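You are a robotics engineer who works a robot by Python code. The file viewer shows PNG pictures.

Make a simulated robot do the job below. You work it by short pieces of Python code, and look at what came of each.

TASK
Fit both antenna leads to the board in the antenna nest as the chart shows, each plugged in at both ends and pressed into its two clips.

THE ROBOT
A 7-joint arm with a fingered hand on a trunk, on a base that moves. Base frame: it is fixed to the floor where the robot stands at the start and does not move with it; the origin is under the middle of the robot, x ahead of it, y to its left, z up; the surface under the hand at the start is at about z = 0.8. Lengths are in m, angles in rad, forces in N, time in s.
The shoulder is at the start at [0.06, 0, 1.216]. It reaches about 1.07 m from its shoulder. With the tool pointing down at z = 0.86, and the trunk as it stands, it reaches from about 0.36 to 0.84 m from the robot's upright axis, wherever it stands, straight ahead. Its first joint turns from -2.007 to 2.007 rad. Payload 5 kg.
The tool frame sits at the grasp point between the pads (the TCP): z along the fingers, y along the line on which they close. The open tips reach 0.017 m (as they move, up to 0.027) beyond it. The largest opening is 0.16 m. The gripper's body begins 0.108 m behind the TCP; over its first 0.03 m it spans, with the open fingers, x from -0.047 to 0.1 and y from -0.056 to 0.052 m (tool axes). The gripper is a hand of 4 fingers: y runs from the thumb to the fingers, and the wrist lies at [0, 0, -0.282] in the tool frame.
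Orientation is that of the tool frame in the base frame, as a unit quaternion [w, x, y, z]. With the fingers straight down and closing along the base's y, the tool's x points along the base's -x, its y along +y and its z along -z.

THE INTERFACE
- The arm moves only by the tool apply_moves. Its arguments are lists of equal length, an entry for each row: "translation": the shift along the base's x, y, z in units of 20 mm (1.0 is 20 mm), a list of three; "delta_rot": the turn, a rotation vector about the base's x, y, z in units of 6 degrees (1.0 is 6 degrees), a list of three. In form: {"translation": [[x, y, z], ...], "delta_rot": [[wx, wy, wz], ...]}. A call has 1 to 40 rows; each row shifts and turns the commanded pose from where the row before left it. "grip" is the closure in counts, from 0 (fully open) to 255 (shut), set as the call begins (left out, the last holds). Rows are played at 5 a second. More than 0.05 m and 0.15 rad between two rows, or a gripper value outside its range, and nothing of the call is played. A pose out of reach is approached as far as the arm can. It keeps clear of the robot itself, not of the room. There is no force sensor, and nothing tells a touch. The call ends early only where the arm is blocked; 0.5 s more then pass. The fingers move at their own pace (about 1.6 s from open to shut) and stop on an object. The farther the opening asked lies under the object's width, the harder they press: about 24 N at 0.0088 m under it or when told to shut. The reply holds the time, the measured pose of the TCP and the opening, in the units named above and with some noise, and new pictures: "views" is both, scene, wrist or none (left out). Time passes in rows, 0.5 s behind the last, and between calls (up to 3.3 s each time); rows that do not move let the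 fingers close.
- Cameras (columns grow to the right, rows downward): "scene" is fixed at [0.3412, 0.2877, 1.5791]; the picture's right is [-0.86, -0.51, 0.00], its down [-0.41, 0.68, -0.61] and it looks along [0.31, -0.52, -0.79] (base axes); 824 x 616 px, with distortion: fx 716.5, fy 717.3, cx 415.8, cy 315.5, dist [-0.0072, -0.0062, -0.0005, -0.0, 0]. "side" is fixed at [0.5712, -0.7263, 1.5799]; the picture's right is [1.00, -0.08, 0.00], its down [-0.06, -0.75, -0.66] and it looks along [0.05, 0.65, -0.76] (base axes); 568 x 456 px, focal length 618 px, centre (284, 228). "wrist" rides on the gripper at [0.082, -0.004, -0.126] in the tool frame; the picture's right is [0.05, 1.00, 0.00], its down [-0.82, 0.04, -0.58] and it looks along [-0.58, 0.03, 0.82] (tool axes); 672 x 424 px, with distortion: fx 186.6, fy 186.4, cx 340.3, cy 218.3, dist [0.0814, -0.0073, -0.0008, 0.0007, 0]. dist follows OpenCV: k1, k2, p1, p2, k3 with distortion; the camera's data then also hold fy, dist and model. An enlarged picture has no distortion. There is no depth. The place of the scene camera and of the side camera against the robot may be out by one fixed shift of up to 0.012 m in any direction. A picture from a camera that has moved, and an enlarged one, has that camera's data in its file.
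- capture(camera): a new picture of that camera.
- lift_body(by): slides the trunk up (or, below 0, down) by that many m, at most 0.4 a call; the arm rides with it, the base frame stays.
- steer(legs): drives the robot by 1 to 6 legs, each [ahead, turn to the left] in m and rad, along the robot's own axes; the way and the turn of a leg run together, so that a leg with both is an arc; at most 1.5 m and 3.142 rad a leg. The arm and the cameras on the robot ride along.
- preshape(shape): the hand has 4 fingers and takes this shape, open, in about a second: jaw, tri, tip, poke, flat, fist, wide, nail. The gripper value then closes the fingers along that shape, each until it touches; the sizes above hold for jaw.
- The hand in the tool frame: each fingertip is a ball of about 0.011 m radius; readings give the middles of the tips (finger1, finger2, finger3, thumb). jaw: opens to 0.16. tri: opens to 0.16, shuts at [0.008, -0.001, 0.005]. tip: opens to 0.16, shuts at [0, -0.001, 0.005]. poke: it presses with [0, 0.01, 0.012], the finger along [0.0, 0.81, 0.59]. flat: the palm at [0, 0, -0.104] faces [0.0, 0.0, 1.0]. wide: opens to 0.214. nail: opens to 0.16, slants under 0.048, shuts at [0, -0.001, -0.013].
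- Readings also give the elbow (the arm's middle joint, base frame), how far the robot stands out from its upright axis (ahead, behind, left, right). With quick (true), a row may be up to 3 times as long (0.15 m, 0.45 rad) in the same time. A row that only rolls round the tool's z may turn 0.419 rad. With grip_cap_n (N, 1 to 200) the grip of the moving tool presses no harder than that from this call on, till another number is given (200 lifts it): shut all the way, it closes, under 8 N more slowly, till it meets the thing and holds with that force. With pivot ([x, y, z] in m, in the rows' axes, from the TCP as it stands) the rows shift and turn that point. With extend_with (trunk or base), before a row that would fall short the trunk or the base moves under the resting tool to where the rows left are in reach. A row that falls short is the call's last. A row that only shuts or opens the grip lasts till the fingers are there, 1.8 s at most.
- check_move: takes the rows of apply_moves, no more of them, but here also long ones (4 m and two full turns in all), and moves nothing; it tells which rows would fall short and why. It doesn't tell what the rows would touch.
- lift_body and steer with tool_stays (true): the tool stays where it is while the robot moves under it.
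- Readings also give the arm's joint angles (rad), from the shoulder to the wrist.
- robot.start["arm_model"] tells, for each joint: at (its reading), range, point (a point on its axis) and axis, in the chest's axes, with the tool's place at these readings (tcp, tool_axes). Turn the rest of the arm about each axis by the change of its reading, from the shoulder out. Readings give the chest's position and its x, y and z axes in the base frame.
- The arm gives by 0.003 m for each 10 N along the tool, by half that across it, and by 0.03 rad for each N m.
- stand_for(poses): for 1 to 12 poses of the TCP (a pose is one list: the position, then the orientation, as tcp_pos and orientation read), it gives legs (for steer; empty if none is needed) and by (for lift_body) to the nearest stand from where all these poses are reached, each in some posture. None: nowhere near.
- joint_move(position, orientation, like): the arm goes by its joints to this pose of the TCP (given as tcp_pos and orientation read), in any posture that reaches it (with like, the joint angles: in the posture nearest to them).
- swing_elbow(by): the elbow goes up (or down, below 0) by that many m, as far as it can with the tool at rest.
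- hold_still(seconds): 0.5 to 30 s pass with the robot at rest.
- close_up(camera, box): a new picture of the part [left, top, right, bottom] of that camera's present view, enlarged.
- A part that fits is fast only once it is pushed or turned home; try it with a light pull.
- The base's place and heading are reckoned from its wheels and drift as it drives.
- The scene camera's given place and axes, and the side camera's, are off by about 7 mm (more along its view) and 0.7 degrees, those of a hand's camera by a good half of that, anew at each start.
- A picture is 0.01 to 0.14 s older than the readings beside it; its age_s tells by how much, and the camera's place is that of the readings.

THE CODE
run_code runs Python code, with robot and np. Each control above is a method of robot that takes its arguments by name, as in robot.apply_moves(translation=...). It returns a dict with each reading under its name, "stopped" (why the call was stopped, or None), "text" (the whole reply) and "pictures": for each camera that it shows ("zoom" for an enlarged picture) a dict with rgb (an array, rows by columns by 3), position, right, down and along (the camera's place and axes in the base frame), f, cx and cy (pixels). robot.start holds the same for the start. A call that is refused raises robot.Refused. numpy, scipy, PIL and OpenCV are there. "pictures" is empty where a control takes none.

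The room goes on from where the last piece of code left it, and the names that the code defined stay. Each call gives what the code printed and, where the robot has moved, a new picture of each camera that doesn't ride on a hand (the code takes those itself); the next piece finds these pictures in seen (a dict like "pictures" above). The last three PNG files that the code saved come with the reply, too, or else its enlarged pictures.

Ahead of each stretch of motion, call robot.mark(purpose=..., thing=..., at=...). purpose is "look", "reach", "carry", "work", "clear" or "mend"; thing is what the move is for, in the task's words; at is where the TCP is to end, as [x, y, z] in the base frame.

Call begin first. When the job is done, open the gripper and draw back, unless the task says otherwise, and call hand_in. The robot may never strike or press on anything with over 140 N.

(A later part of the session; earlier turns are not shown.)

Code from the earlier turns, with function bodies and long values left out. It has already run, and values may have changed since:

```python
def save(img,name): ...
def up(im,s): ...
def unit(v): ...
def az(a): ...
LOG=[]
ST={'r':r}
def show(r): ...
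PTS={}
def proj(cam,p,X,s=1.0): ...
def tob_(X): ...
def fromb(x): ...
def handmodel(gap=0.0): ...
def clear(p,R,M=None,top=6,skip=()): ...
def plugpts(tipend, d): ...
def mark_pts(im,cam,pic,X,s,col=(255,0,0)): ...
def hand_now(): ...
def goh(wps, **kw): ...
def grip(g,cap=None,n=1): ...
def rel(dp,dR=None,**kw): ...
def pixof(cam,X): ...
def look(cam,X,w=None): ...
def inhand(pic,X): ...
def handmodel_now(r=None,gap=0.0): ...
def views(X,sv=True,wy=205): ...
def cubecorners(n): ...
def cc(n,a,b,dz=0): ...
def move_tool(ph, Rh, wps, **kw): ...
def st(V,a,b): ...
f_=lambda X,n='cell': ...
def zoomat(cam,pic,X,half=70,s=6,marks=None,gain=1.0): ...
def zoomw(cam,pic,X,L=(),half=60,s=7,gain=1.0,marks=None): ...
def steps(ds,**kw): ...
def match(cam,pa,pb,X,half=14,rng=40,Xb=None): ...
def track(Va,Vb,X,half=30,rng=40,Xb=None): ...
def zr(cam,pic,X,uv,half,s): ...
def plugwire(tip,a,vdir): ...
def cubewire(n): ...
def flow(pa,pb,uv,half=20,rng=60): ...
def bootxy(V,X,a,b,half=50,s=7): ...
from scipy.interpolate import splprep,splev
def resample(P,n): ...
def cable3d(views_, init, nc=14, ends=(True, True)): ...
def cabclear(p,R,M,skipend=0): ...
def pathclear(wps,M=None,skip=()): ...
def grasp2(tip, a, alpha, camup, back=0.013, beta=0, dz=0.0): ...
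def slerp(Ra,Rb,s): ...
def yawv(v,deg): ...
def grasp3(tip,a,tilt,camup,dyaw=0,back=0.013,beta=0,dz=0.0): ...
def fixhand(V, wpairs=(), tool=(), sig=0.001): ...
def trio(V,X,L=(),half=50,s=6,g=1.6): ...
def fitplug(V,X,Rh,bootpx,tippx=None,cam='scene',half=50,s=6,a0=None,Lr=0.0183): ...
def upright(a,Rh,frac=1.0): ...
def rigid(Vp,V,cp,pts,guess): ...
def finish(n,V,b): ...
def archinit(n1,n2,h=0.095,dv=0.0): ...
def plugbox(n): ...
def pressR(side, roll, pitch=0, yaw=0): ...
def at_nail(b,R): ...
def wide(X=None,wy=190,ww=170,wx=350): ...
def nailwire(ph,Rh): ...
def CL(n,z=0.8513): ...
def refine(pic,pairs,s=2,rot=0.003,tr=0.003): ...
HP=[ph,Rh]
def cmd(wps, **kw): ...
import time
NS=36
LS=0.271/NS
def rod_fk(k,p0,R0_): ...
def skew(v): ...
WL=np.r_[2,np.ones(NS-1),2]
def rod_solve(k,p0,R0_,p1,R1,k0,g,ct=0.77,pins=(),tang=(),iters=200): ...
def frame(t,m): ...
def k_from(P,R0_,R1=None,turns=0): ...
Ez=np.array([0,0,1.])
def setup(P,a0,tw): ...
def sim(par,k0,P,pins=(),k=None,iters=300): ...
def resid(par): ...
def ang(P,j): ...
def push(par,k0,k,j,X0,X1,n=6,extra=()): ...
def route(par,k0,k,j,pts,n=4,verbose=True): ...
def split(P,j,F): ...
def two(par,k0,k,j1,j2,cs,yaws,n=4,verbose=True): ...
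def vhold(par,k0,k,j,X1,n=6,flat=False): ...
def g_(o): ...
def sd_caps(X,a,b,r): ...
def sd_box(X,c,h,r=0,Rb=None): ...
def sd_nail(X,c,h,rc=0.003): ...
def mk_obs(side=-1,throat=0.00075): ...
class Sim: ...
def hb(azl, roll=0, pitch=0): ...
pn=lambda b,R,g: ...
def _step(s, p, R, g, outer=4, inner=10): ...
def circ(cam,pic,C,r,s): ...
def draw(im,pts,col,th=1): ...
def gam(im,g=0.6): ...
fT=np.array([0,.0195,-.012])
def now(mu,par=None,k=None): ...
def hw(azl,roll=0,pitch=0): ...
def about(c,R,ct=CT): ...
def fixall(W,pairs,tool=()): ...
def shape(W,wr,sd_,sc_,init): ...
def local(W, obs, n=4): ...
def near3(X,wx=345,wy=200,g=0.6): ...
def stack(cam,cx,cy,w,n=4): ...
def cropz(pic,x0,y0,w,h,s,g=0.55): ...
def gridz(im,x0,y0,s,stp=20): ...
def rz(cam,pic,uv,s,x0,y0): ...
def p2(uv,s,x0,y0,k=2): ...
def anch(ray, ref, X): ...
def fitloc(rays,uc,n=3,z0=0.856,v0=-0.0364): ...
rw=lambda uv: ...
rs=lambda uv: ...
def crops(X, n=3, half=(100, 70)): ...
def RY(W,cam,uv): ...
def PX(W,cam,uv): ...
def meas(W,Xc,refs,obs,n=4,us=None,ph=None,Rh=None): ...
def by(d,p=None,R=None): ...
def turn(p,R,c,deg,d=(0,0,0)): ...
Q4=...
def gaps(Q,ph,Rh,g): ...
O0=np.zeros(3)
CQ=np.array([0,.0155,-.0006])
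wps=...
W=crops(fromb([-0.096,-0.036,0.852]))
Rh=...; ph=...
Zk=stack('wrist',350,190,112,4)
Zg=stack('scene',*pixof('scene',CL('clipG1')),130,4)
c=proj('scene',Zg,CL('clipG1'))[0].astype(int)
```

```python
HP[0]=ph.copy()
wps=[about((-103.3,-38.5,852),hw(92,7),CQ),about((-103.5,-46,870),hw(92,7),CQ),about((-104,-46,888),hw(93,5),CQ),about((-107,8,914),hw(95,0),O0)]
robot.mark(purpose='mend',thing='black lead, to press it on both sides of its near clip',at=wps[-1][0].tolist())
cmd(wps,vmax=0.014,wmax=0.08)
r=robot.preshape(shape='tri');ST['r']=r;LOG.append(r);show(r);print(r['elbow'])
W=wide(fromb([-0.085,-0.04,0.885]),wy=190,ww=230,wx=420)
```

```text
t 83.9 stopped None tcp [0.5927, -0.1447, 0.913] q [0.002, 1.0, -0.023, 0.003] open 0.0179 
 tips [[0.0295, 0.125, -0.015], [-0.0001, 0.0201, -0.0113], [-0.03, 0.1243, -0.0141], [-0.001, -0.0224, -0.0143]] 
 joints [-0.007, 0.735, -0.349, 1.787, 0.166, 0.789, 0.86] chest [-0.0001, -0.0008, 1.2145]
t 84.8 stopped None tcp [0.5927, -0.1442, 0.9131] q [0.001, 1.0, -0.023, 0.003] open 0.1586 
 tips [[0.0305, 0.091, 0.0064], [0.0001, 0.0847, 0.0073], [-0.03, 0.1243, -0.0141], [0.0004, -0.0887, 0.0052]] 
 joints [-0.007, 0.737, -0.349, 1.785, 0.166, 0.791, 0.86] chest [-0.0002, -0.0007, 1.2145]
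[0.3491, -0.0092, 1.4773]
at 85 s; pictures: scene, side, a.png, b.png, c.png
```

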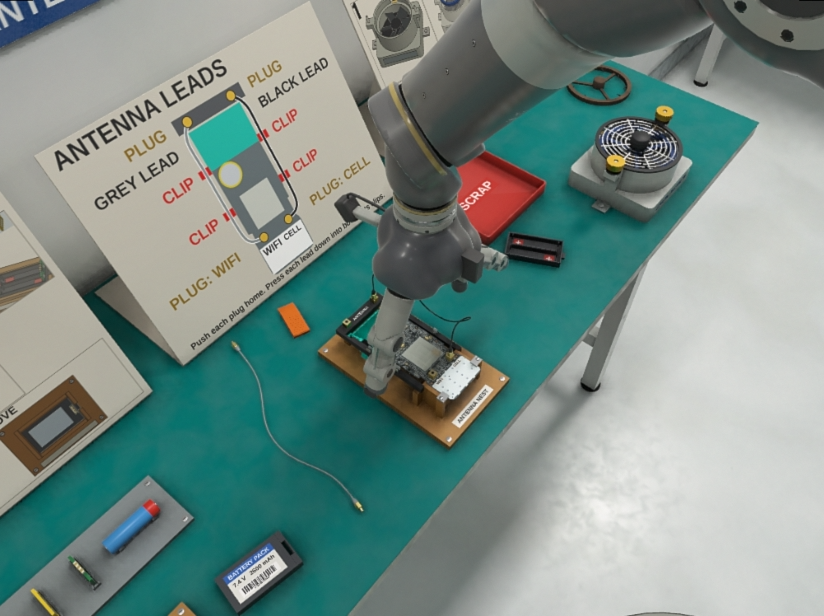

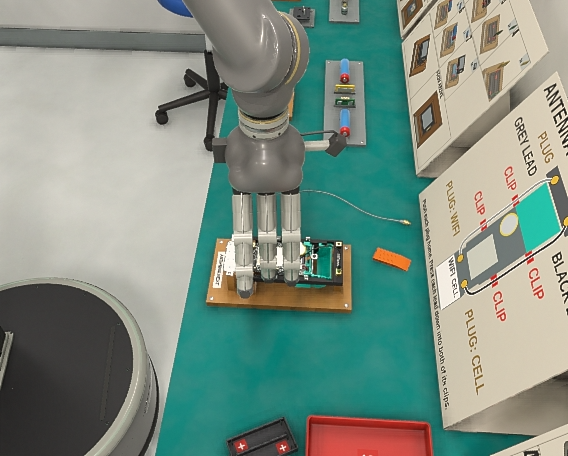

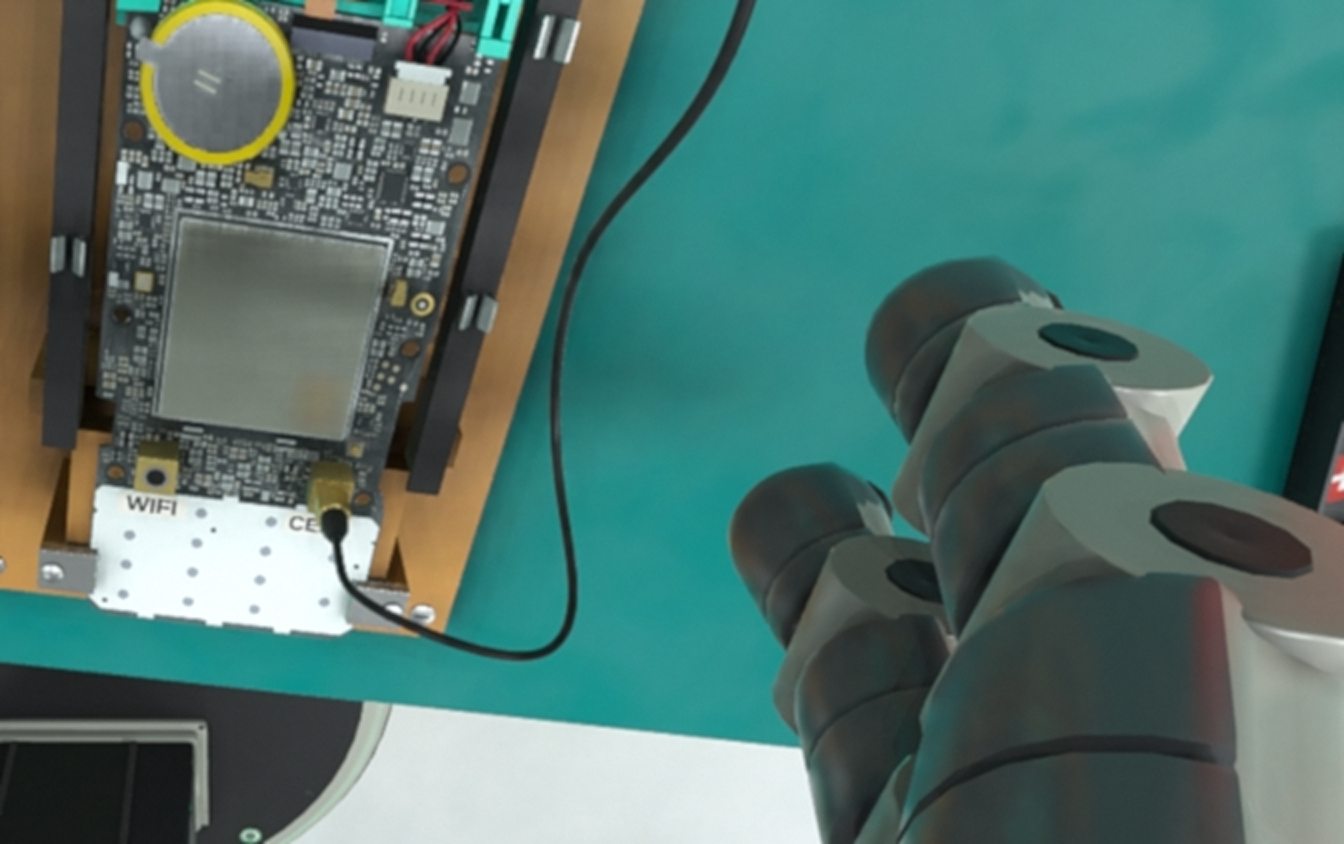

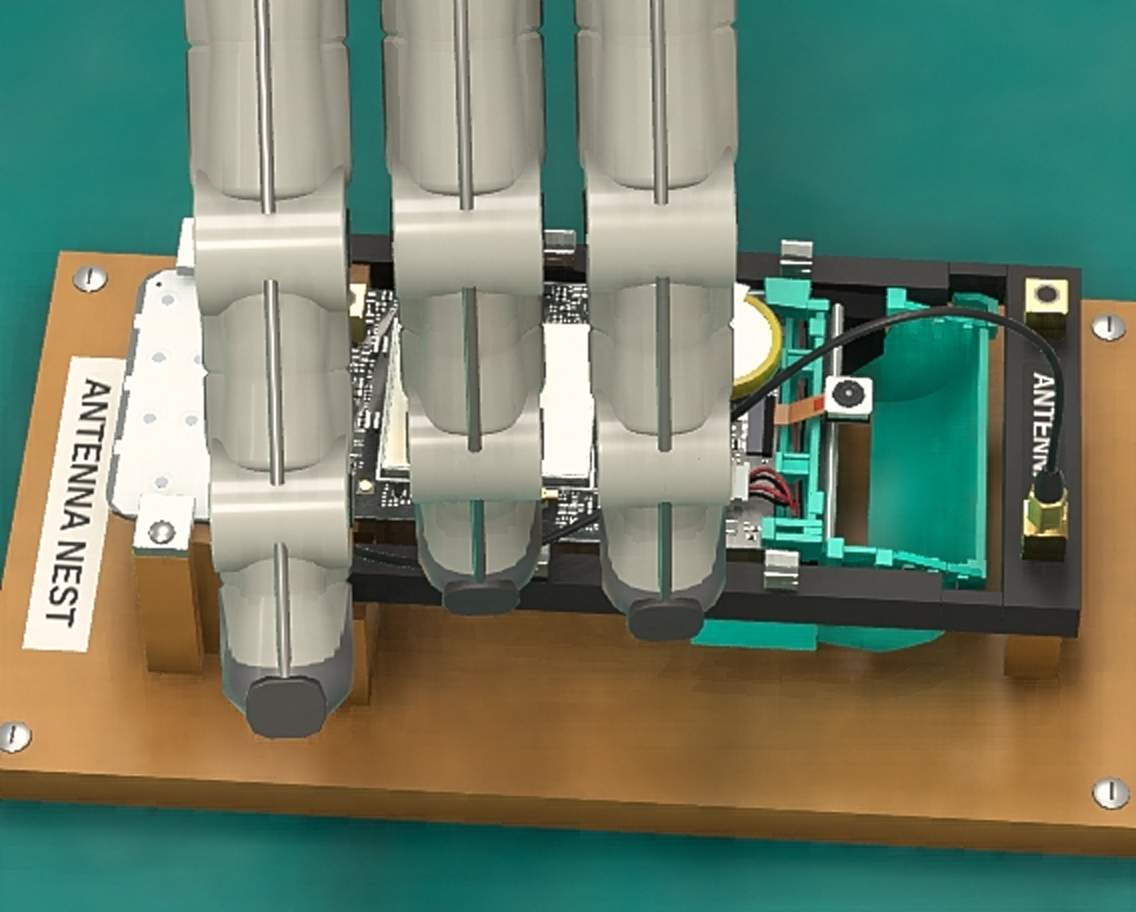

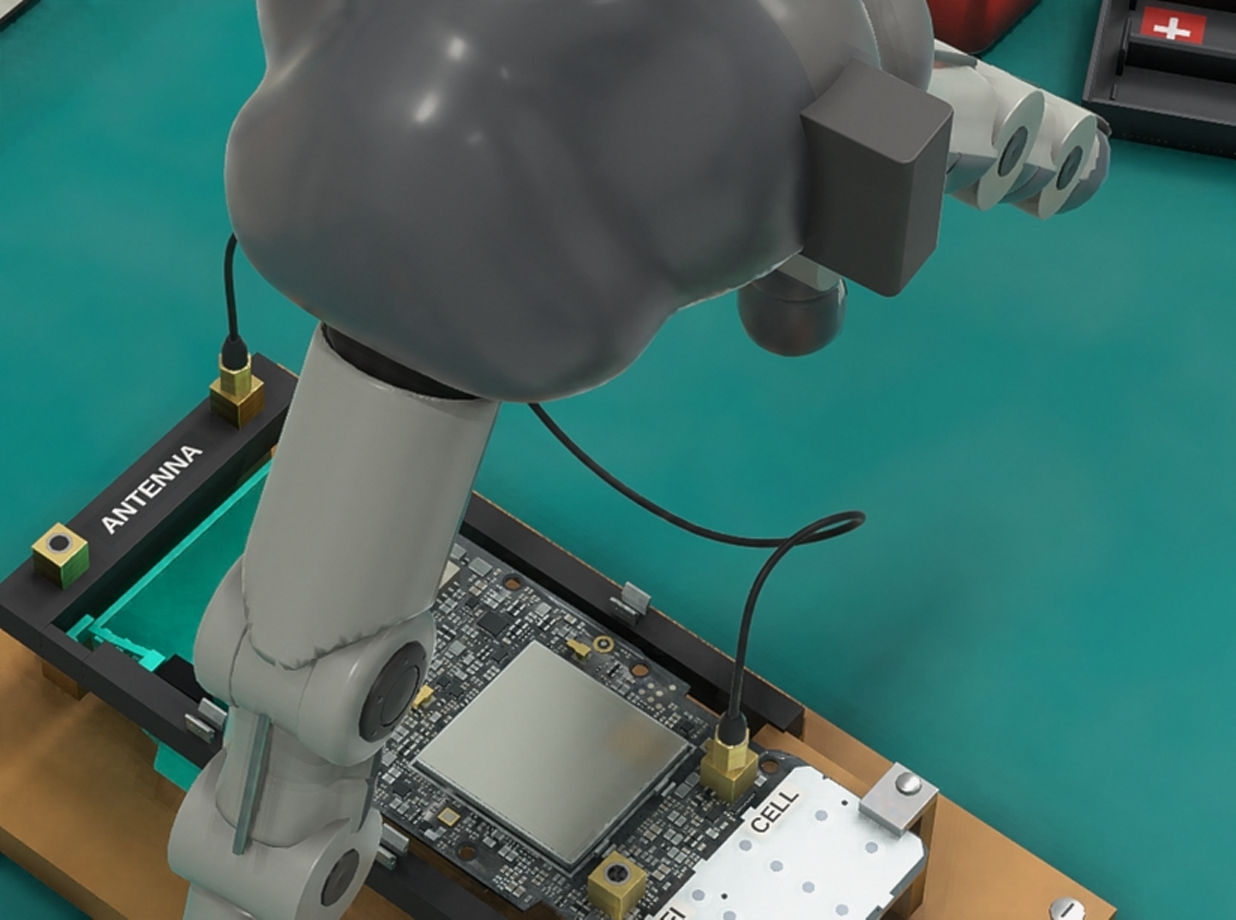

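```python
f1=np.array(ST['r']['fingertips'][0]);f2=np.array(ST['r']['fingertips'][1])
ph,Rh=fixall(W,[(CL('clipB2'),(480,317)),(CL('clipB1'),(559,41)),(CL('clipG2'),(68,258)),(PTS['ring'],(422,304)),(PTS['wifi'],(156,477))],[('scene',f2,(790,305))])
Q5=shape(W,[[(745,0),(722,70),(680,130),(620,200),(580,260),(562,340),(555,420),(560,500),(572,590),(562,635),(520,656),(450,642),(390,617),(348,585),(336,545)]],
 [[(356,548),(385,558),(415,564)],[(545,538),(570,527),(598,514)],[(735,415),(790,372),(860,331),(940,311),(1000,318),(1045,350),(1059,400),(1052,465)]],
 [[(735,712),(740,660),(750,605),(770,560),(800,533),(835,519),(858,516)],[(845,527),(800,539),(750,543),(700,532),(650,507),(600,473),(560,435),(533,404)],[(233,335),(229,280),(233,237)]],np.array([fromb(x) for x in Q4]))
for j in range(0,37): 
    if j%3==0 or 9<j<21: print(j,(Q5[j]*1000).round(1),ang(Q5,j) if 0<j<36 else '')
```

```text
hand fix mm [-0.62  3.74  1.2 ] [-0.2 -1.1 -1.4 -0.4  0.6 -0.9  0.9  1.4  0.2  1.4  0.8 -0. ]
hand - HP (board mm) [1.35 0.39 0.05]
cable length 0.2679 rms 0.66
0 [-131.1  -16.9  869.1] 
3 [-129.9  -20.1  890.5] (-67, 59)
6 [-129.8  -37.5  900.4] (-105, -10)
9 [-128.9  -54.9  888.8] (-40, -52)
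10 [-124.8  -56.3  882.8] (-6, -55)
11 [-120.4  -55.8  876.8] (14, -51)
12 [-115.7  -54.   871.3] (21, -39)
13 [-109.8  -51.7  867.5] (20, -21)
14 [-102.9  -49.5  866.1] (17, -4)
15 [-95.7 -47.4 866.5] (16, 9)
16 [-88.8 -45.4 868.3] (16, 19)
17 [-82.3 -43.6 871.3] (16, 28)
18 [-76.2 -41.9 875.3] (15, 36)
19 [-70.7 -40.5 880. ] (14, 42)
20 [-65.5 -39.3 885.3] (12, 46)
21 [-60.7 -38.4 890.8] (10, 49)
24 [-46.5 -36.7 908. ] (7, 47)
27 [-28.1 -32.7 918.8] (16, 6)
30 [ -8.3 -27.8 911.5] (12, -45)
33 [ -0.1 -26.  891.3] (15, -83)
36 [  0.2 -26.  869. ]
at 85 s; pictures: none, as the robot has not moved
```

```python
def smoothQ(Q,sm=2e-5):
    tck,u=splprep(Q.T,s=sm,k=5,w=np.r_[30,3,np.ones(len(Q)-4),3,30]);P=np.array(splev(np.linspace(0,1,400),tck)).T;return resample(P,NS+1)[0]
def tri_obs(side=-1,yf=0.06,zf=0.012,throat=0.00072):
    O=[]
    for nm,x in(('f1',.03),('f2',0)):
        O.append((nm,'F','pad',(lambda x:lambda X:sd_caps(X,[x,yf,zf],[x,yf,zf-.0255],.011))(x)))
        O.append((nm+'m','F','pad',(lambda x:lambda X:sd_caps(X,[x,yf,zf-.027],[x,yf-.004,zf-.066],.0135))(x)))
    return O+mk_obs(side,throat)[6:]
class PSim(Sim):
    ky=40*LS
    def step(s,*a,**k):
        Sim.step(s,*a,**k);d=(s.k-s.k0).reshape(-1,3);m=np.linalg.norm(d,axis=1)*WL;s.k0=s.k0+(d*np.maximum(0,1-s.ky/(m+1e-12))[:,None]).ravel()
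def fromshape(Q,mu,obs):
    P=smoothQ(Q);R0_=frame(Ez,az(0));k,Rn=k_from(P,R0_,frame(-Ez,az(0)));k=k.ravel();Pn,Rs=rod_fk(k,P[0],R0_)
    S=PSim(k,par=[0,0,0,1,0.7],k0=k.copy(),mu=mu,ends=(P[0],R0_,Pn[-1],Rs[-1]),obs=obs);return S
MID=np.array([.015,.06,.012])
def tp(c,azl,pitch=0,roll=0): R=hb(azl,roll,pitch);return np.array(c)/1000-R@MID,R,0
def rep2(S,lab):
    X=S.X[60:200];j=np.abs(X[:,0]+0.092).argmin();t=X[j+4]-X[j-4]
    print(lab,'at clip',(X[j]*1000).round(1),'j%.1f'%((j+60)/8),'yaw %.0f pitch %.0f'%(np.degrees(np.arctan2(t[1],t[0])),np.degrees(np.arcsin(unit(t)[2]))),'|',' '.join('%s@%.1f F%s'%(S.O[i][0],v[0].mean()/8,v[1].sum(0).round(-1).astype(int).tolist()) for i,v in S.info.items() if v[2]>1))
t0=time.time()
for mu_ in (1.0,1.5):
    S=fromshape(Q5,dict(pad=mu_,nail=mu_,nest=.5,clip=.4),tri_obs())
    S.step(*tp((-97,-49.5,892),110))
    for c,a in [((-97,-49.5,882),110),((-96,-46,877),106),((-94,-41,873),100),((-92,-37.5,870),97),((-92,-37.5,866),97),((-92,-37,862),96),((-92,-37,859.5),96)]:
        S.move(*tp(c,a),0.001);rep2(S,(mu_,c,a))
print(time.time()-t0)
```

```text
code76:81: RuntimeWarning: divide by zero encountered in scalar divide
  E,gr,Hs,info=ev(k,FN,True);d=-np.linalg.solve(Hs,gr);d*=min(1,0.02/np.abs(d).max());a=1
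(1.0, (-97, -49.5, 882), 110) at clip [-92.2 -46.8 864.6] j15.2 yaw 18 pitch 11 | f1@17.6 F[10, -10, -60] f2@11.2 F[0, 0, 0]
(1.0, (-96, -46, 877), 106) at clip [-91.9 -44.2 859.4] j15.1 yaw 16 pitch 9 | f1@17.6 F[140, -20, -180] f2@11.2 F[-50, 40, -50]
(1.0, (-94, -41, 873), 100) at clip [-92.2 -53.5 864.1] j15.1 yaw 13 pitch 6 | 
(1.0, (-92, -37.5, 870), 97) at clip [-92.4 -51.6 864.6] j15.1 yaw 15 pitch 8 | f1@17.8 F[70, -100, -100]
(1.0, (-92, -37.5, 866), 97) at clip [-92.3 -51.5 864.6] j15.2 yaw 14 pitch 9 | f1@17.9 F[30, -100, -110]
(1.0, (-92, -37, 862), 96) at clip [-91.7 -51.1 864.8] j15.4 yaw 14 pitch 11 | f1@18.0 F[20, -100, -100]
(1.0, (-92, -37, 859.5), 96) at clip [-91.7 -51.1 864.9] j15.4 yaw 14 pitch 11 | f1@18.0 F[20, -100, -100]
(1.5, (-97, -49.5, 882), 110) at clip [-92.3 -46.9 864.6] j15.2 yaw 18 pitch 11 | f1@17.6 F[10, -10, -60]
(1.5, (-96, -46, 877), 106) at clip [-91.9 -44.1 859.4] j15.1 yaw 16 pitch 9 | f1@17.7 F[140, -20, -180] f2@11.2 F[-50, 50, -40]
(1.5, (-94, -41, 873), 100) at clip [-92.1 -52.4 862.2] j15.0 yaw 13 pitch 5 | f1@17.6 F[150, -130, -180]
(1.5, (-92, -37.5, 870), 97) at clip [-92.4 -50.3 859.3] j14.8 yaw 14 pitch 1 | f1@17.6 F[240, -100, -270]
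(1.5, (-92, -37.5, 866), 97) at clip [-91.8 -49.7 855.8] j14.9 yaw 13 pitch 0 | f1@17.6 F[260, -120, -390]
(1.5, (-92, -37, 862), 96) at clip [-92.1 -49.3 852.5] j14.9 yaw 13 pitch -2 | f1@17.6 F[280, -140, -530]
(1.5, (-92, -37, 859.5), 96) at clip [-92.3 -49.1 850.4] j14.9 yaw 12 pitch -4 | f1@17.6 F[290, -150, -620]
10.493568181991577
at 85 s; pictures: none, as the robot has not moved
```

```python
for r in LOG[2:36]:
    t=np.array(r['fingertips']);print(r['time'],r['opening'],(t[1]*1000).round(1),(t[3]*1000).round(1),'gap %.1f'%(np.linalg.norm(t[1]-t[3])*1000-24))
```

```text
8.9 0.0184 [ -0.1  19.3 -12.4] [ -0.1 -22.3 -14. ] gap 17.6
11.8 0.0 [  0.7   7.7 -11.2] [ -0.6 -14.  -13.6] gap -2.1
13.5 0.0 [  0.7   7.7 -11.2] [ -0.6 -14.  -13.6] gap -2.1
17.5 0.0 [ -0.7   7.4 -11.2] [ -0.6 -14.  -13.6] gap -2.5
19.5 0.0 [ -0.7   7.4 -11.2] [ -0.6 -14.  -13.6] gap -2.5
20.7 0.0 [ -0.7   7.4 -11.2] [ -0.6 -14.  -13.6] gap -2.5
21.7 0.0 [ -0.7   7.4 -11.2] [ -0.6 -14.  -13.6] gap -2.5
22.4 0.0 [ -0.7   7.4 -11.2] [ -0.6 -14.  -13.6] gap -2.5
23.0 0.0 [ -0.7   7.4 -11.2] [ -0.6 -14.  -13.6] gap -2.5
23.4 0.0 [ -0.7   7.4 -11.2] [ -0.6 -14.  -13.6] gap -2.5
25.2 0.0076 [  0.1  15.1 -10.9] [ -0.2 -17.4 -13.7] gap 8.6
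25.6 0.0076 [  0.1  15.1 -10.9] [ -0.2 -17.4 -13.7] gap 8.6
27.7 0.0002 [ -0.1   7.9 -11.5] [  0.2 -12.6 -12.6] gap -3.5
28.3 0.0002 [ -0.1   7.9 -11.5] [  0.2 -12.6 -12.6] gap -3.5
30.0 0.0002 [  0.2   8.8 -11. ] [ -0.1 -13.7 -14.2] gap -1.3
32.3 0.0186 [ -0.2  20.2 -11.3] [ -0.5 -22.1 -13.7] gap 18.4
36.3 0.0186 [ -0.2  20.2 -11.3] [ -0.5 -22.1 -13.7] gap 18.4
37.6 0.0186 [ -0.2  20.2 -11.3] [ -0.5 -22.1 -13.7] gap 18.4
38.2 0.0186 [ -0.2  20.2 -11.3] [ -0.5 -22.1 -13.7] gap 18.4
41.1 0.0001 [ -0.2   7.9 -12.6] [  0.1 -14.3 -14.3] gap -1.7
46.4 0.0001 [  0.2   7.7 -10.8] [ -0.2 -14.  -13.5] gap -2.1
48.1 0.0001 [  0.2   7.7 -10.8] [ -0.2 -14.  -13.5] gap -2.1
49.5 0.0001 [  0.2   7.7 -10.8] [ -0.2 -14.  -13.5] gap -2.1
50.0 0.0001 [  0.2   7.7 -10.8] [ -0.2 -14.  -13.5] gap -2.1
51.5 0.0001 [ -0.6   6.9 -12.3] [ -0.2 -14.  -13.5] gap -3.1
53.4 0.0177 [ -0.6  19.  -10.9] [ -1.  -22.4 -14.3] gap 17.5
57.4 0.0178 [ -0.6  19.  -10.9] [ -1.  -22.4 -14.3] gap 17.5
59.8 0.0178 [ -0.6  19.  -10.9] [ -1.  -22.4 -14.3] gap 17.5
61.6 0.0178 [ -0.6  19.  -10.9] [ -1.  -22.4 -14.3] gap 17.5
63.9 0.0178 [ -0.6  19.  -10.9] [ -1.  -22.4 -14.3] gap 17.5
65.9 0.0178 [ -0.6  19.  -10.9] [ -1.  -22.4 -14.3] gap 17.5
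67.7 0.0178 [ -0.6  19.  -10.9] [ -1.  -22.4 -14.3] gap 17.5
69.3 0.0178 [ -0.6  19.  -10.9] [ -1.  -22.4 -14.3] gap 17.5
70.7 0.0178 [ -0.6  19.  -10.9] [ -1.  -22.4 -14.3] gap 17.5
at 85 s; pictures: none, as the robot has not moved
```

```python
import warnings;warnings.filterwarnings('ignore')
F2=np.array([0,.06,.012])
def tn(c,azl,pitch=0,roll=0): R=hb(azl,roll,pitch);return np.array(c)/1000-R@F2,R,0
print((hb(90,0,10)@np.array([.03,0,0])*1000).round(1))
def offs_(S):
    p,R,_=S.hand;o=[]
    for x in(0,.03):
        c=p+R@np.array([x,.06,.012]);d=S.X-c;j=np.linalg.norm(d,axis=1).argmin();o.append((d[j]*1000).round(0).astype(int).tolist())
    return o
def trial(path,mu_,Q=None,verbose=True):
    S=fromshape(Q5 if Q is None else Q,dict(pad=mu_,nail=mu_,nest=.5,clip=.4),tri_obs());S.step(*tn(*path[0]))
    for w_ in path[1:]:
        S.move(*tn(*w_),0.0012)
        if verbose: rep2(S,w_);print('        offs',offs_(S))
    return S
t0=time.time()
for un,dv,a0,pt in [(-110,-6,114,0),(-110,-6,114,10),(-107,-5,112,10)]:
    v0=-52+dv;print('---',un,dv,a0,pt)
    trial([((un,v0,896),a0,pt),((un,v0,880),a0,pt),((un,v0+5,873),a0,pt),((-107,-47,868),a0,pt)],1.2)
print(time.time()-t0)
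```

```text
[29.5 -0.   5.2]
--- -110 -6 114 0
((-110, -58, 880), 114, 0) at clip [-92.4 -46.8 863. ] j15.2 yaw 17 pitch 10 | f1@17.6 F[20, -20, -120]
        offs [[-8, 2, -8], [6, 3, -10]]
((-110, -53, 873), 114, 0) at clip [-91.8 -40.3 856.4] j15.4 yaw 14 pitch 11 | f1@17.6 F[200, 20, -280] f2@11.2 F[-160, 90, -50]
        offs [[-8, 2, -8], [6, 3, -10]]
((-107, -47, 868), 114, 0) at clip [-91.9 -34.8 851.9] j15.0 yaw 16 pitch 4 | f1@17.6 F[600, 400, -850] f2@11.3 F[-80, 420, -360] c2i@15.2 F[-320, -530, 700]
        offs [[-8, 1, -9], [6, 3, -10]]
--- -110 -6 114 10
((-110, -58, 880), 114, 10) at clip [-92.1 -46.3 864.9] j15.2 yaw 18 pitch 13 | f2@11.4 F[-10, -40, -80]
        offs [[-8, 2, -9], [9, 4, -10]]
((-110, -53, 873), 114, 10) at clip [-92.4 -39.7 859.9] j15.2 yaw 16 pitch 17 | f2@11.4 F[-40, 40, -250]
        offs [[-8, 2, -9], [7, 4, -9]]
((-107, -47, 868), 114, 10) at clip [-92.3 -33.3 854.5] j14.9 yaw 16 pitch 11 | f1@17.8 F[340, 80, -140] f2@11.3 F[-220, 140, -290]
        offs [[-8, 2, -9], [7, 4, -9]]
--- -107 -5 112 10
((-107, -57, 880), 112, 10) at clip [-92.  -46.9 865.8] j15.2 yaw 18 pitch 12 | f1@18.2 F[0, 0, -30]
        offs [[-6, 2, -10], [7, 4, -9]]
((-107, -52, 873), 112, 10) at clip [-92.4 -40.8 859.2] j15.2 yaw 17 pitch 11 | f1@18.4 F[230, 80, -160] f2@11.8 F[-180, 0, -70]
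        offs [[-8, 1, -9], [7, 4, -8]]
((-107, -47, 868), 112, 10) at clip [-91.9 -34.6 854.8] j15.4 yaw 16 pitch 11 | f1@18.4 F[440, 170, -260] f2@11.8 F[-380, 30, -150]
        offs [[-8, 1, -9], [7, 4, -8]]
5.795259237289429
at 85 s; pictures: none, as the robot has not moved
```

```python
t0=time.time()
def pathfor(e=0,pt=6,aD=102): return [((-110,-57.5+e,896),112,pt),((-110,-57.5+e,880),112,pt),((-109,-51.5+e,873),109,pt),((-107,-44.5+e,869),aD,pt)]
for mu_,e,aD in [(1.2,0,102),(0.8,0,102),(1.2,1.5,102),(1.2,-1.5,102),(1.2,0,96)]:
    print('---',mu_,e,aD);S=trial(pathfor(e,6,aD),mu_,verbose=False);rep2(S,'D');print('     ',offs_(S))
    X=S.X[60:200];dv=-36.4-X[np.abs(X[:,0]+0.092).argmin(),1]*1000;v=-44.5+e+dv
    if abs(dv)<5:
        for w_ in [((-107,v,868),aD,6),((-107,v,864),aD,4),((-107,v+1,861),aD-3,2),((-107,v+1.5,858.5),aD-4,0)]: S.move(*tn(*w_),0.0008);rep2(S,np.round(w_[0],1))
        print('     ',offs_(S))
print(time.time()-t0)
```

```text
--- 1.2 0 102
D at clip [-92.3 -34.9 854.1] j14.6 yaw 11 pitch 6 | f1@17.8 F[500, -90, -230] f2@11.3 F[-290, 380, -150]
      [[-7, 1, -10], [7, 4, -9]]
[-107.  -46.  868.] at clip [-92.2 -36.7 852.9] j14.6 yaw 11 pitch 6 | f1@17.8 F[490, -80, -220] f2@11.3 F[-270, 290, -260]
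[-107.  -46.  864.] at clip [-91.8 -36.1 850.3] j14.8 yaw 10 pitch 6 | f1@17.6 F[-440, 70, -1520] f2@11.4 F[340, 220, -1260] c2o@14.4 F[130, 500, 800] c2i@15.0 F[240, -780, 1170]
[-107.  -45.  861.] at clip [-91.9 -36.2 850.1] j14.8 yaw 7 pitch 3 | f1@17.2 F[-2110, 800, -3670] f2@12.0 F[1640, 810, -2930] c2o@14.4 F[110, 840, 1400] c2i@15.0 F[690, -2530, 4120]
[-107.   -44.5  858.5] at clip [-91.9 -36.3 849.9] j14.8 yaw 5 pitch -1 | f1@16.6 F[6450, 2290, -13940] f2@12.5 F[-7490, -2000, -7500] railB@16.9 F[1890, -60, 3800] c2o@14.4 F[-790, 4770, 7580] c2i@15.1 F[260, -5240, 8530]
      [[-1, 5, -11], [-2, 5, -11]]
--- 0.8 0 102
D at clip [-91.8 -35.  854. ] j14.8 yaw 13 pitch 8 | f1@17.9 F[460, 0, -210] f2@11.4 F[-260, 240, -220]
      [[-7, 0, -10], [6, 5, -9]]
[-107.   -45.9  868. ] at clip [-91.7 -36.7 852.8] j14.8 yaw 14 pitch 8 | f1@17.9 F[440, 0, -190] f2@11.4 F[-230, 150, -330]
[-107.   -45.9  864. ] at clip [-91.8 -36.  850.3] j14.9 yaw 12 pitch 6 | f1@17.7 F[-120, 150, -1450] f2@11.6 F[60, -30, -1230] c2o@14.4 F[-40, 720, 690] c2i@15.1 F[340, -870, 1170]
[-107.   -44.9  861. ] at clip [-91.8 -36.1 850.2] j14.9 yaw 9 pitch 4 | f1@17.2 F[-1370, 950, -3930] f2@12.2 F[1290, 700, -3120] c2o@14.5 F[20, 930, 1560] c2i@15.1 F[390, -2670, 4370]
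[-107.   -44.4  858.5] at clip [-91.8 -36.3 850.2] j14.9 yaw 7 pitch -0 | f1@16.6 F[5400, 2930, -9370] f2@12.6 F[-4810, -1310, -7040] c2o@14.5 F[-1390, 3460, 6000] c2i@15.2 F[1110, -5330, 8870]
      [[-2, 4, -11], [-2, 5, -11]]
--- 1.2 1.5 102
D at clip [-92.2 -37.1 853.3] j14.6 yaw 14 pitch 5 | f1@17.8 F[430, -30, -240] f2@11.4 F[-190, 210, -220]
      [[-6, -3, -10], [7, 2, -10]]
[-107.   -42.3  868. ] at clip [-92.3 -36.3 852.4] j14.6 yaw 14 pitch 5 | f1@17.8 F[460, -10, -250] f2@11.5 F[-230, 200, -250]
[-107.   -42.3  864. ] at clip [-91.8 -36.2 850.4] j14.8 yaw 13 pitch 4 | f1@17.5 F[-840, 230, -2050] f2@11.7 F[550, 240, -1590] c2o@14.3 F[190, 680, 1000] c2i@15.1 F[410, -1170, 1810]
[-107.   -41.3  861. ] at clip [-91.9 -36.2 850.2] j14.8 yaw 9 pitch 3 | f1@16.9 F[-2000, 1100, -4830] f2@12.4 F[890, 400, -4140] c2o@14.4 F[430, 1550, 2390] c2i@15.1 F[1040, -3230, 5360]
[-107.   -40.8  858.5] at clip [-92.  -36.4 849.8] j14.8 yaw 7 pitch 0 | f1@16.8 F[17460, 3900, -89370] f2@12.8 F[-39390, 760, -65470] railB@15.1 F[19400, -9890, 110930] c2o@14.4 F[-1960, 15470, 24140] c2i@15.0 F[4840, -10510, 18120]
      [[1, 1, -12], [-1, 2, -11]]
--- 1.2 -1.5 102
D at clip [-91.8 -29.6 859.4] j15.1 yaw 15 pitch 19 | f2@11.4 F[0, 280, -230]
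      [[-9, 3, -8], [3, 12, -3]]
--- 1.2 0 96
D at clip [-92.2 -38.7 853.6] j14.5 yaw 10 pitch 5 | f1@17.8 F[480, -150, -190] f2@11.4 F[-230, 320, -260]
      [[-6, -2, -10], [7, 3, -9]]
[-107.   -42.2  868. ] at clip [-92.2 -37.1 852.6] j14.5 yaw 12 pitch 5 | f1@17.8 F[500, -70, -210] f2@11.4 F[-240, 260, -290]
[-107.   -42.2  864. ] at clip [-91.8 -36.2 850.4] j14.6 yaw 11 pitch 5 | f1@17.5 F[-530, 80, -1700] f2@11.6 F[630, 160, -1570] c2o@14.2 F[-80, 620, 1040] c2i@14.9 F[310, -910, 1370]
[-107.   -41.2  861. ] at clip [-91.8 -36.2 850.1] j14.6 yaw 8 pitch 5 | f1@17.0 F[-2260, 760, -3930] f2@12.4 F[960, 340, -3880] c2o@14.2 F[420, 1460, 2260] c2i@14.9 F[1270, -2730, 4340]
[-107.   -40.7  858.5] at clip [-92.1 -36.3 849.7] j14.6 yaw 6 pitch 2 | f1@16.5 F[17440, 3620, -25690] f2@12.7 F[-30360, 6570, -65690] railB@14.1 F[9370, -15290, 61530] c2o@14.4 F[1930, 12670, 15340] c2i@14.8 F[1970, -7860, 12860]
      [[1, 1, -12], [-1, 4, -11]]
30.496172428131104
at 85 s; pictures: none, as the robot has not moved
```

```python
HP[0]=ph.copy()
wps=[about((-110,-57.5,897),hw(114,0,6),F2)]
robot.mark(purpose='reach',thing='black lead on both sides of its near clip',at=wps[-1][0].tolist())
cmd(wps,vmax=0.005,wmax=0.07,grip=100,grip_cap_n=20);print(ST['r']['elbow'])
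W=wide(fromb([-0.09,-0.045,0.88]),wy=190,ww=170,wx=400)
```

```text
t 87.1 stopped None tcp [0.5599, -0.1511, 0.9099] q [-0.008, 0.989, 0.141, 0.053] open 0.0971 
 tips [[0.03, 0.0587, 0.0066], [0.0004, 0.0594, 0.0055], [-0.0302, 0.1247, -0.0151], [-0.0003, -0.0606, 0.0046]] 
 joints [0.178, 0.634, -0.178, 1.969, 0.22, 0.56, 0.511] chest [-0.0001, -0.0006, 1.2145]
[0.3147, -0.0518, 1.5065]
at 87 s; pictures: scene, side, a.png, b.png, c.png
```

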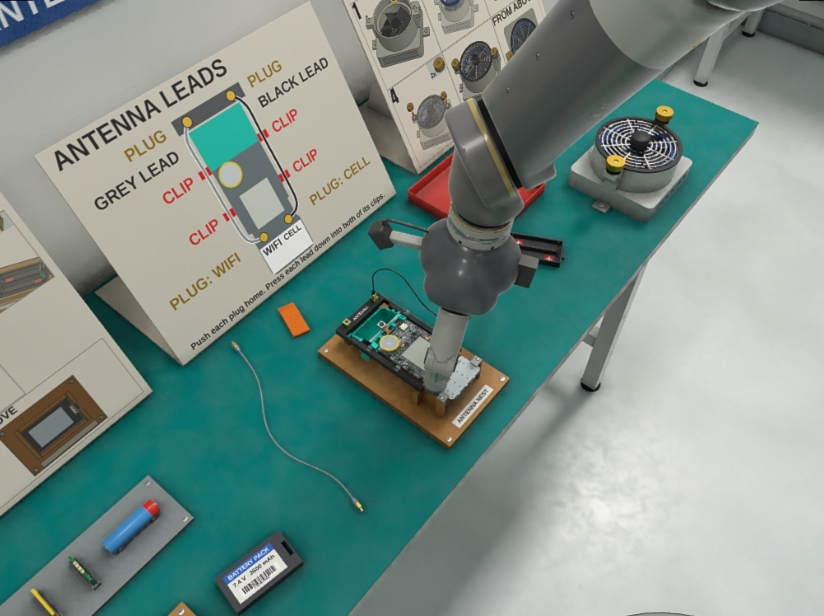

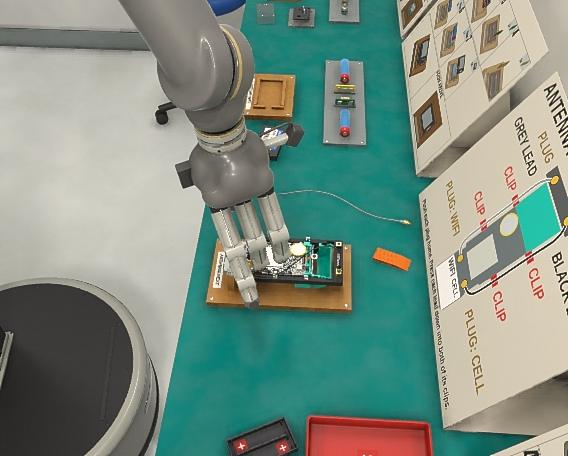

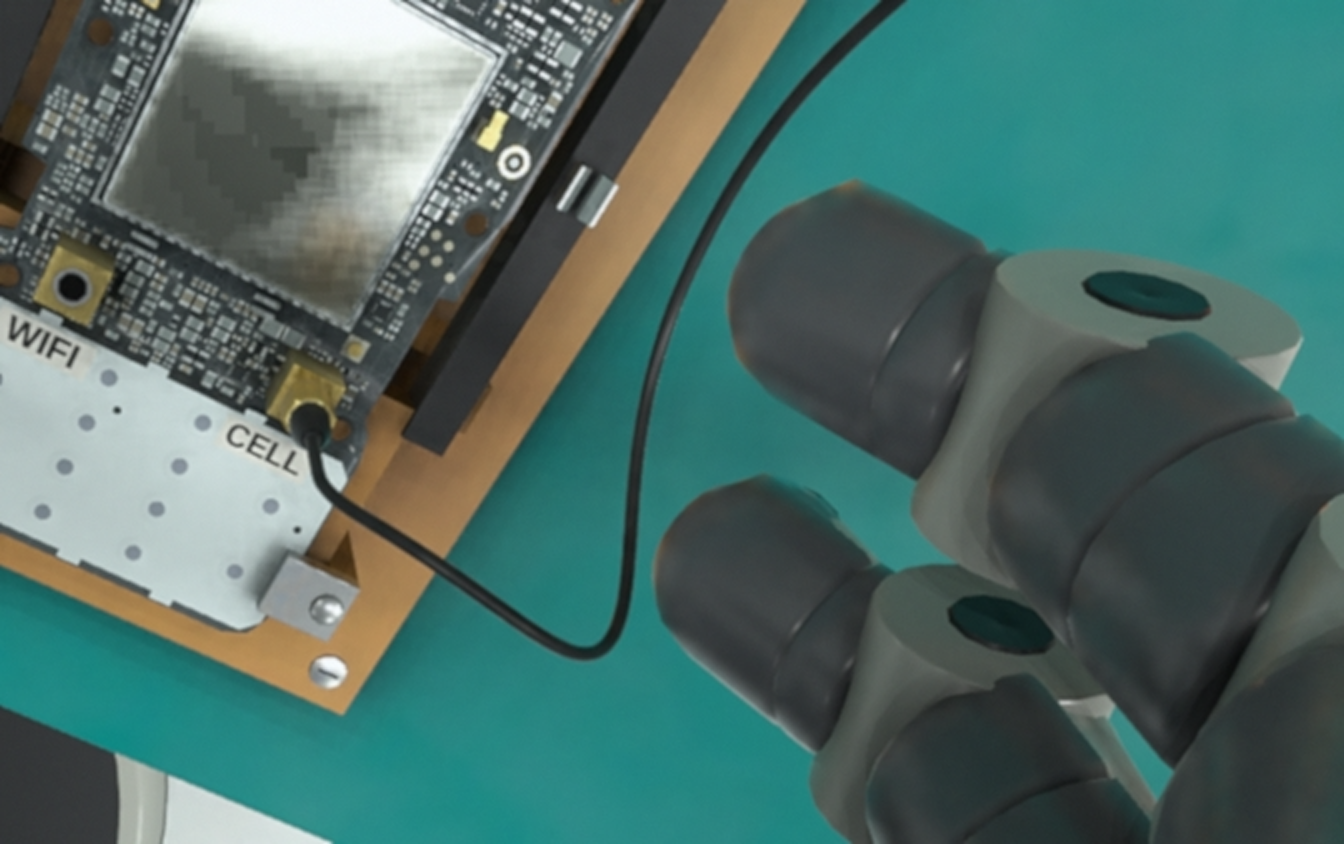

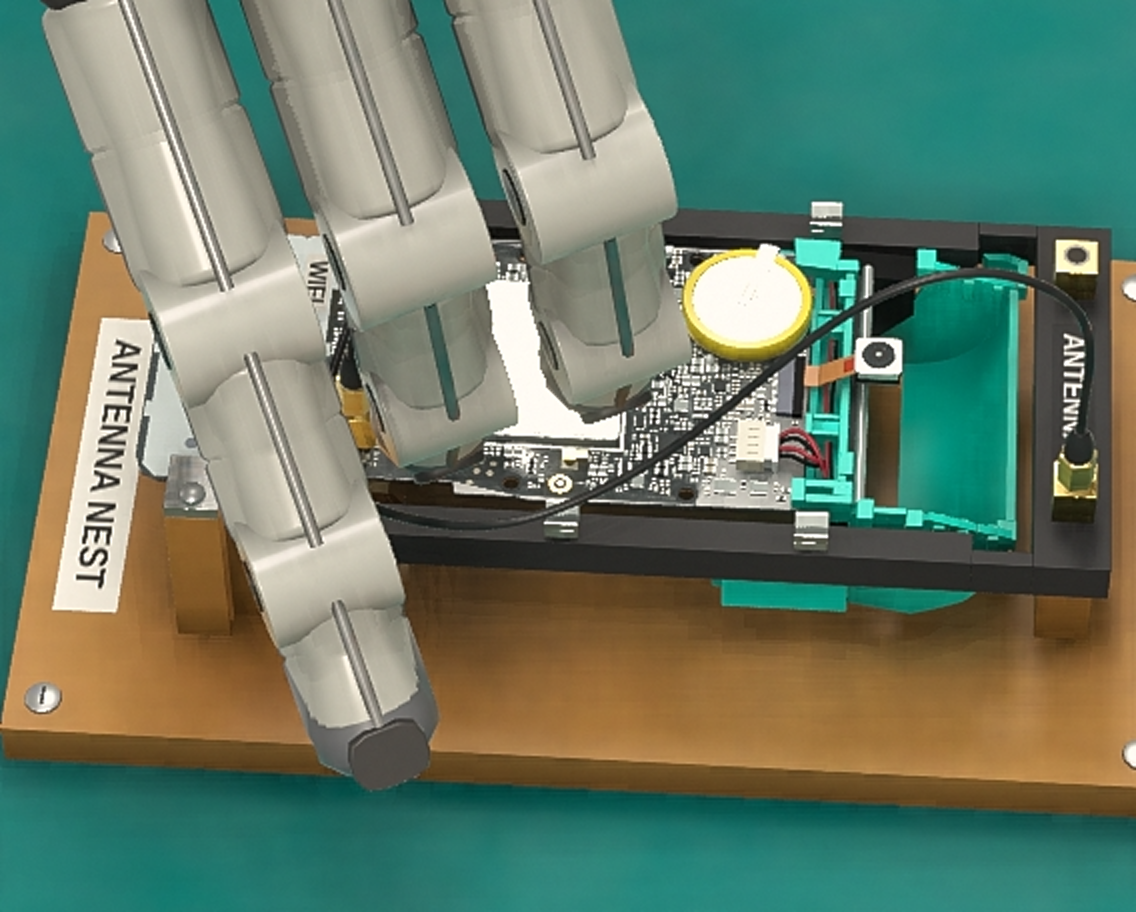

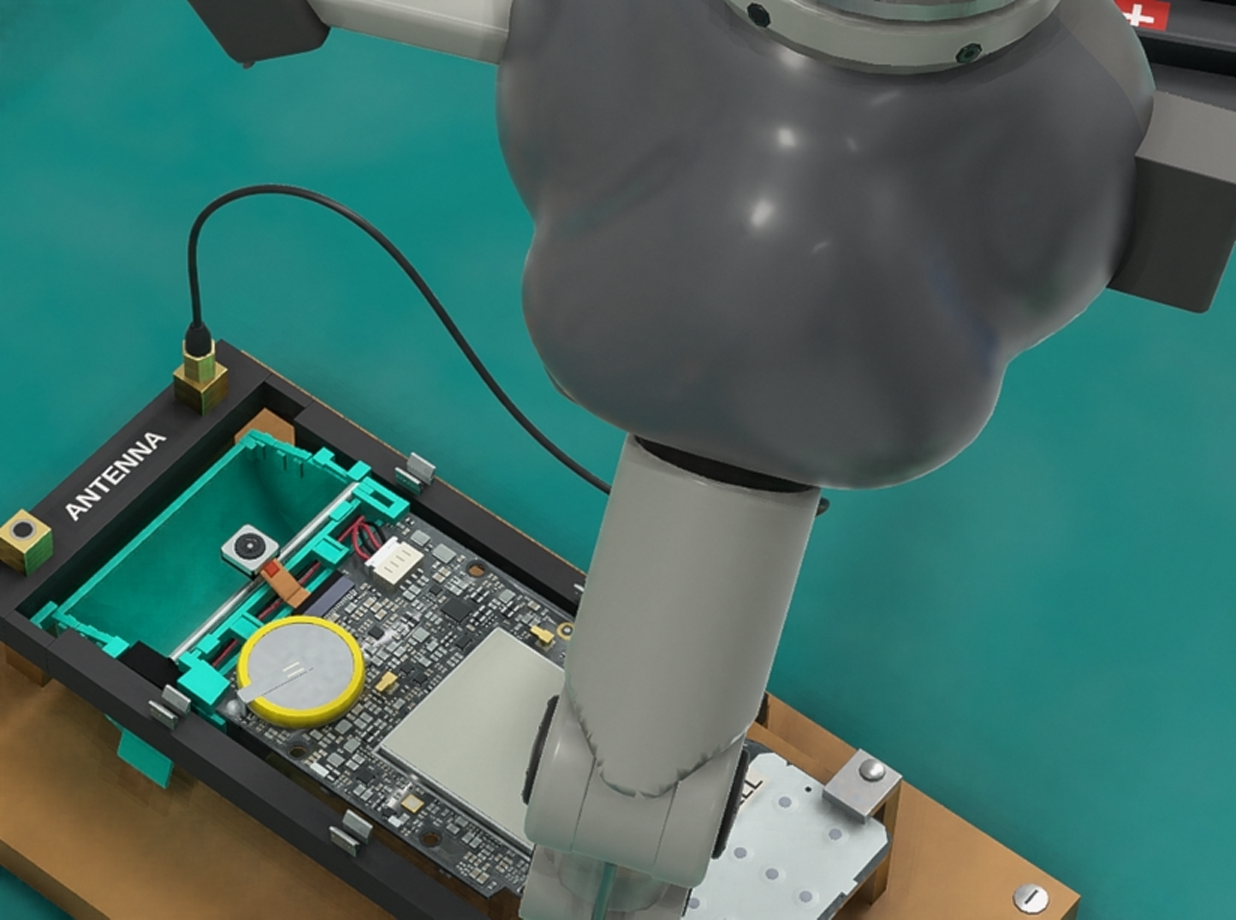

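```python
ph,Rh=fixall(W,[(CL('clipB2'),(589,197)),(PTS['ring'],(513,161)),(PTS['wifi'],(72,286)),(PTS['clampB'],(325,609))])
f1=np.array([.03,.059,.006]);f2=np.array([0,.059,.006])
im=gam(up(W['tips']['rgb'],2)).copy()
for f in(f1,f2): draw(im,circ('wrist',W['fix'],ph+Rh@f,.011,2),(255,0,0))
Qw=np.array([fromb(x) for x in resample(Q5,200)[0]]);draw(im,proj('wrist',W['fix'],Qw[:130],2),(0,255,0));save(im,'a')
im=gam(up(W['side']['rgb'],2)).copy()
for f in(f1,f2): draw(im,circ('side',W['side'],ph+Rh@f,.011,2),(255,0,0))
draw(im,proj('side',W['side'],Qw,2),(0,255,0));save(im,'b')
print([(tob_(ph+Rh@f)*1000).round(1) for f in(f1,f2)])
```

```text
hand fix mm [-2.68  3.41  0.66] [-1.1 -1.   0.3  0.3  0.   0.1  0.7  0.7]
hand - HP (board mm) [-1.9   0.04  1.32]
[array([-85.5, -44.5, 907.6]), array([-112.7,  -56.7,  904.3])]
at 87 s; pictures: a.png, b.png
```

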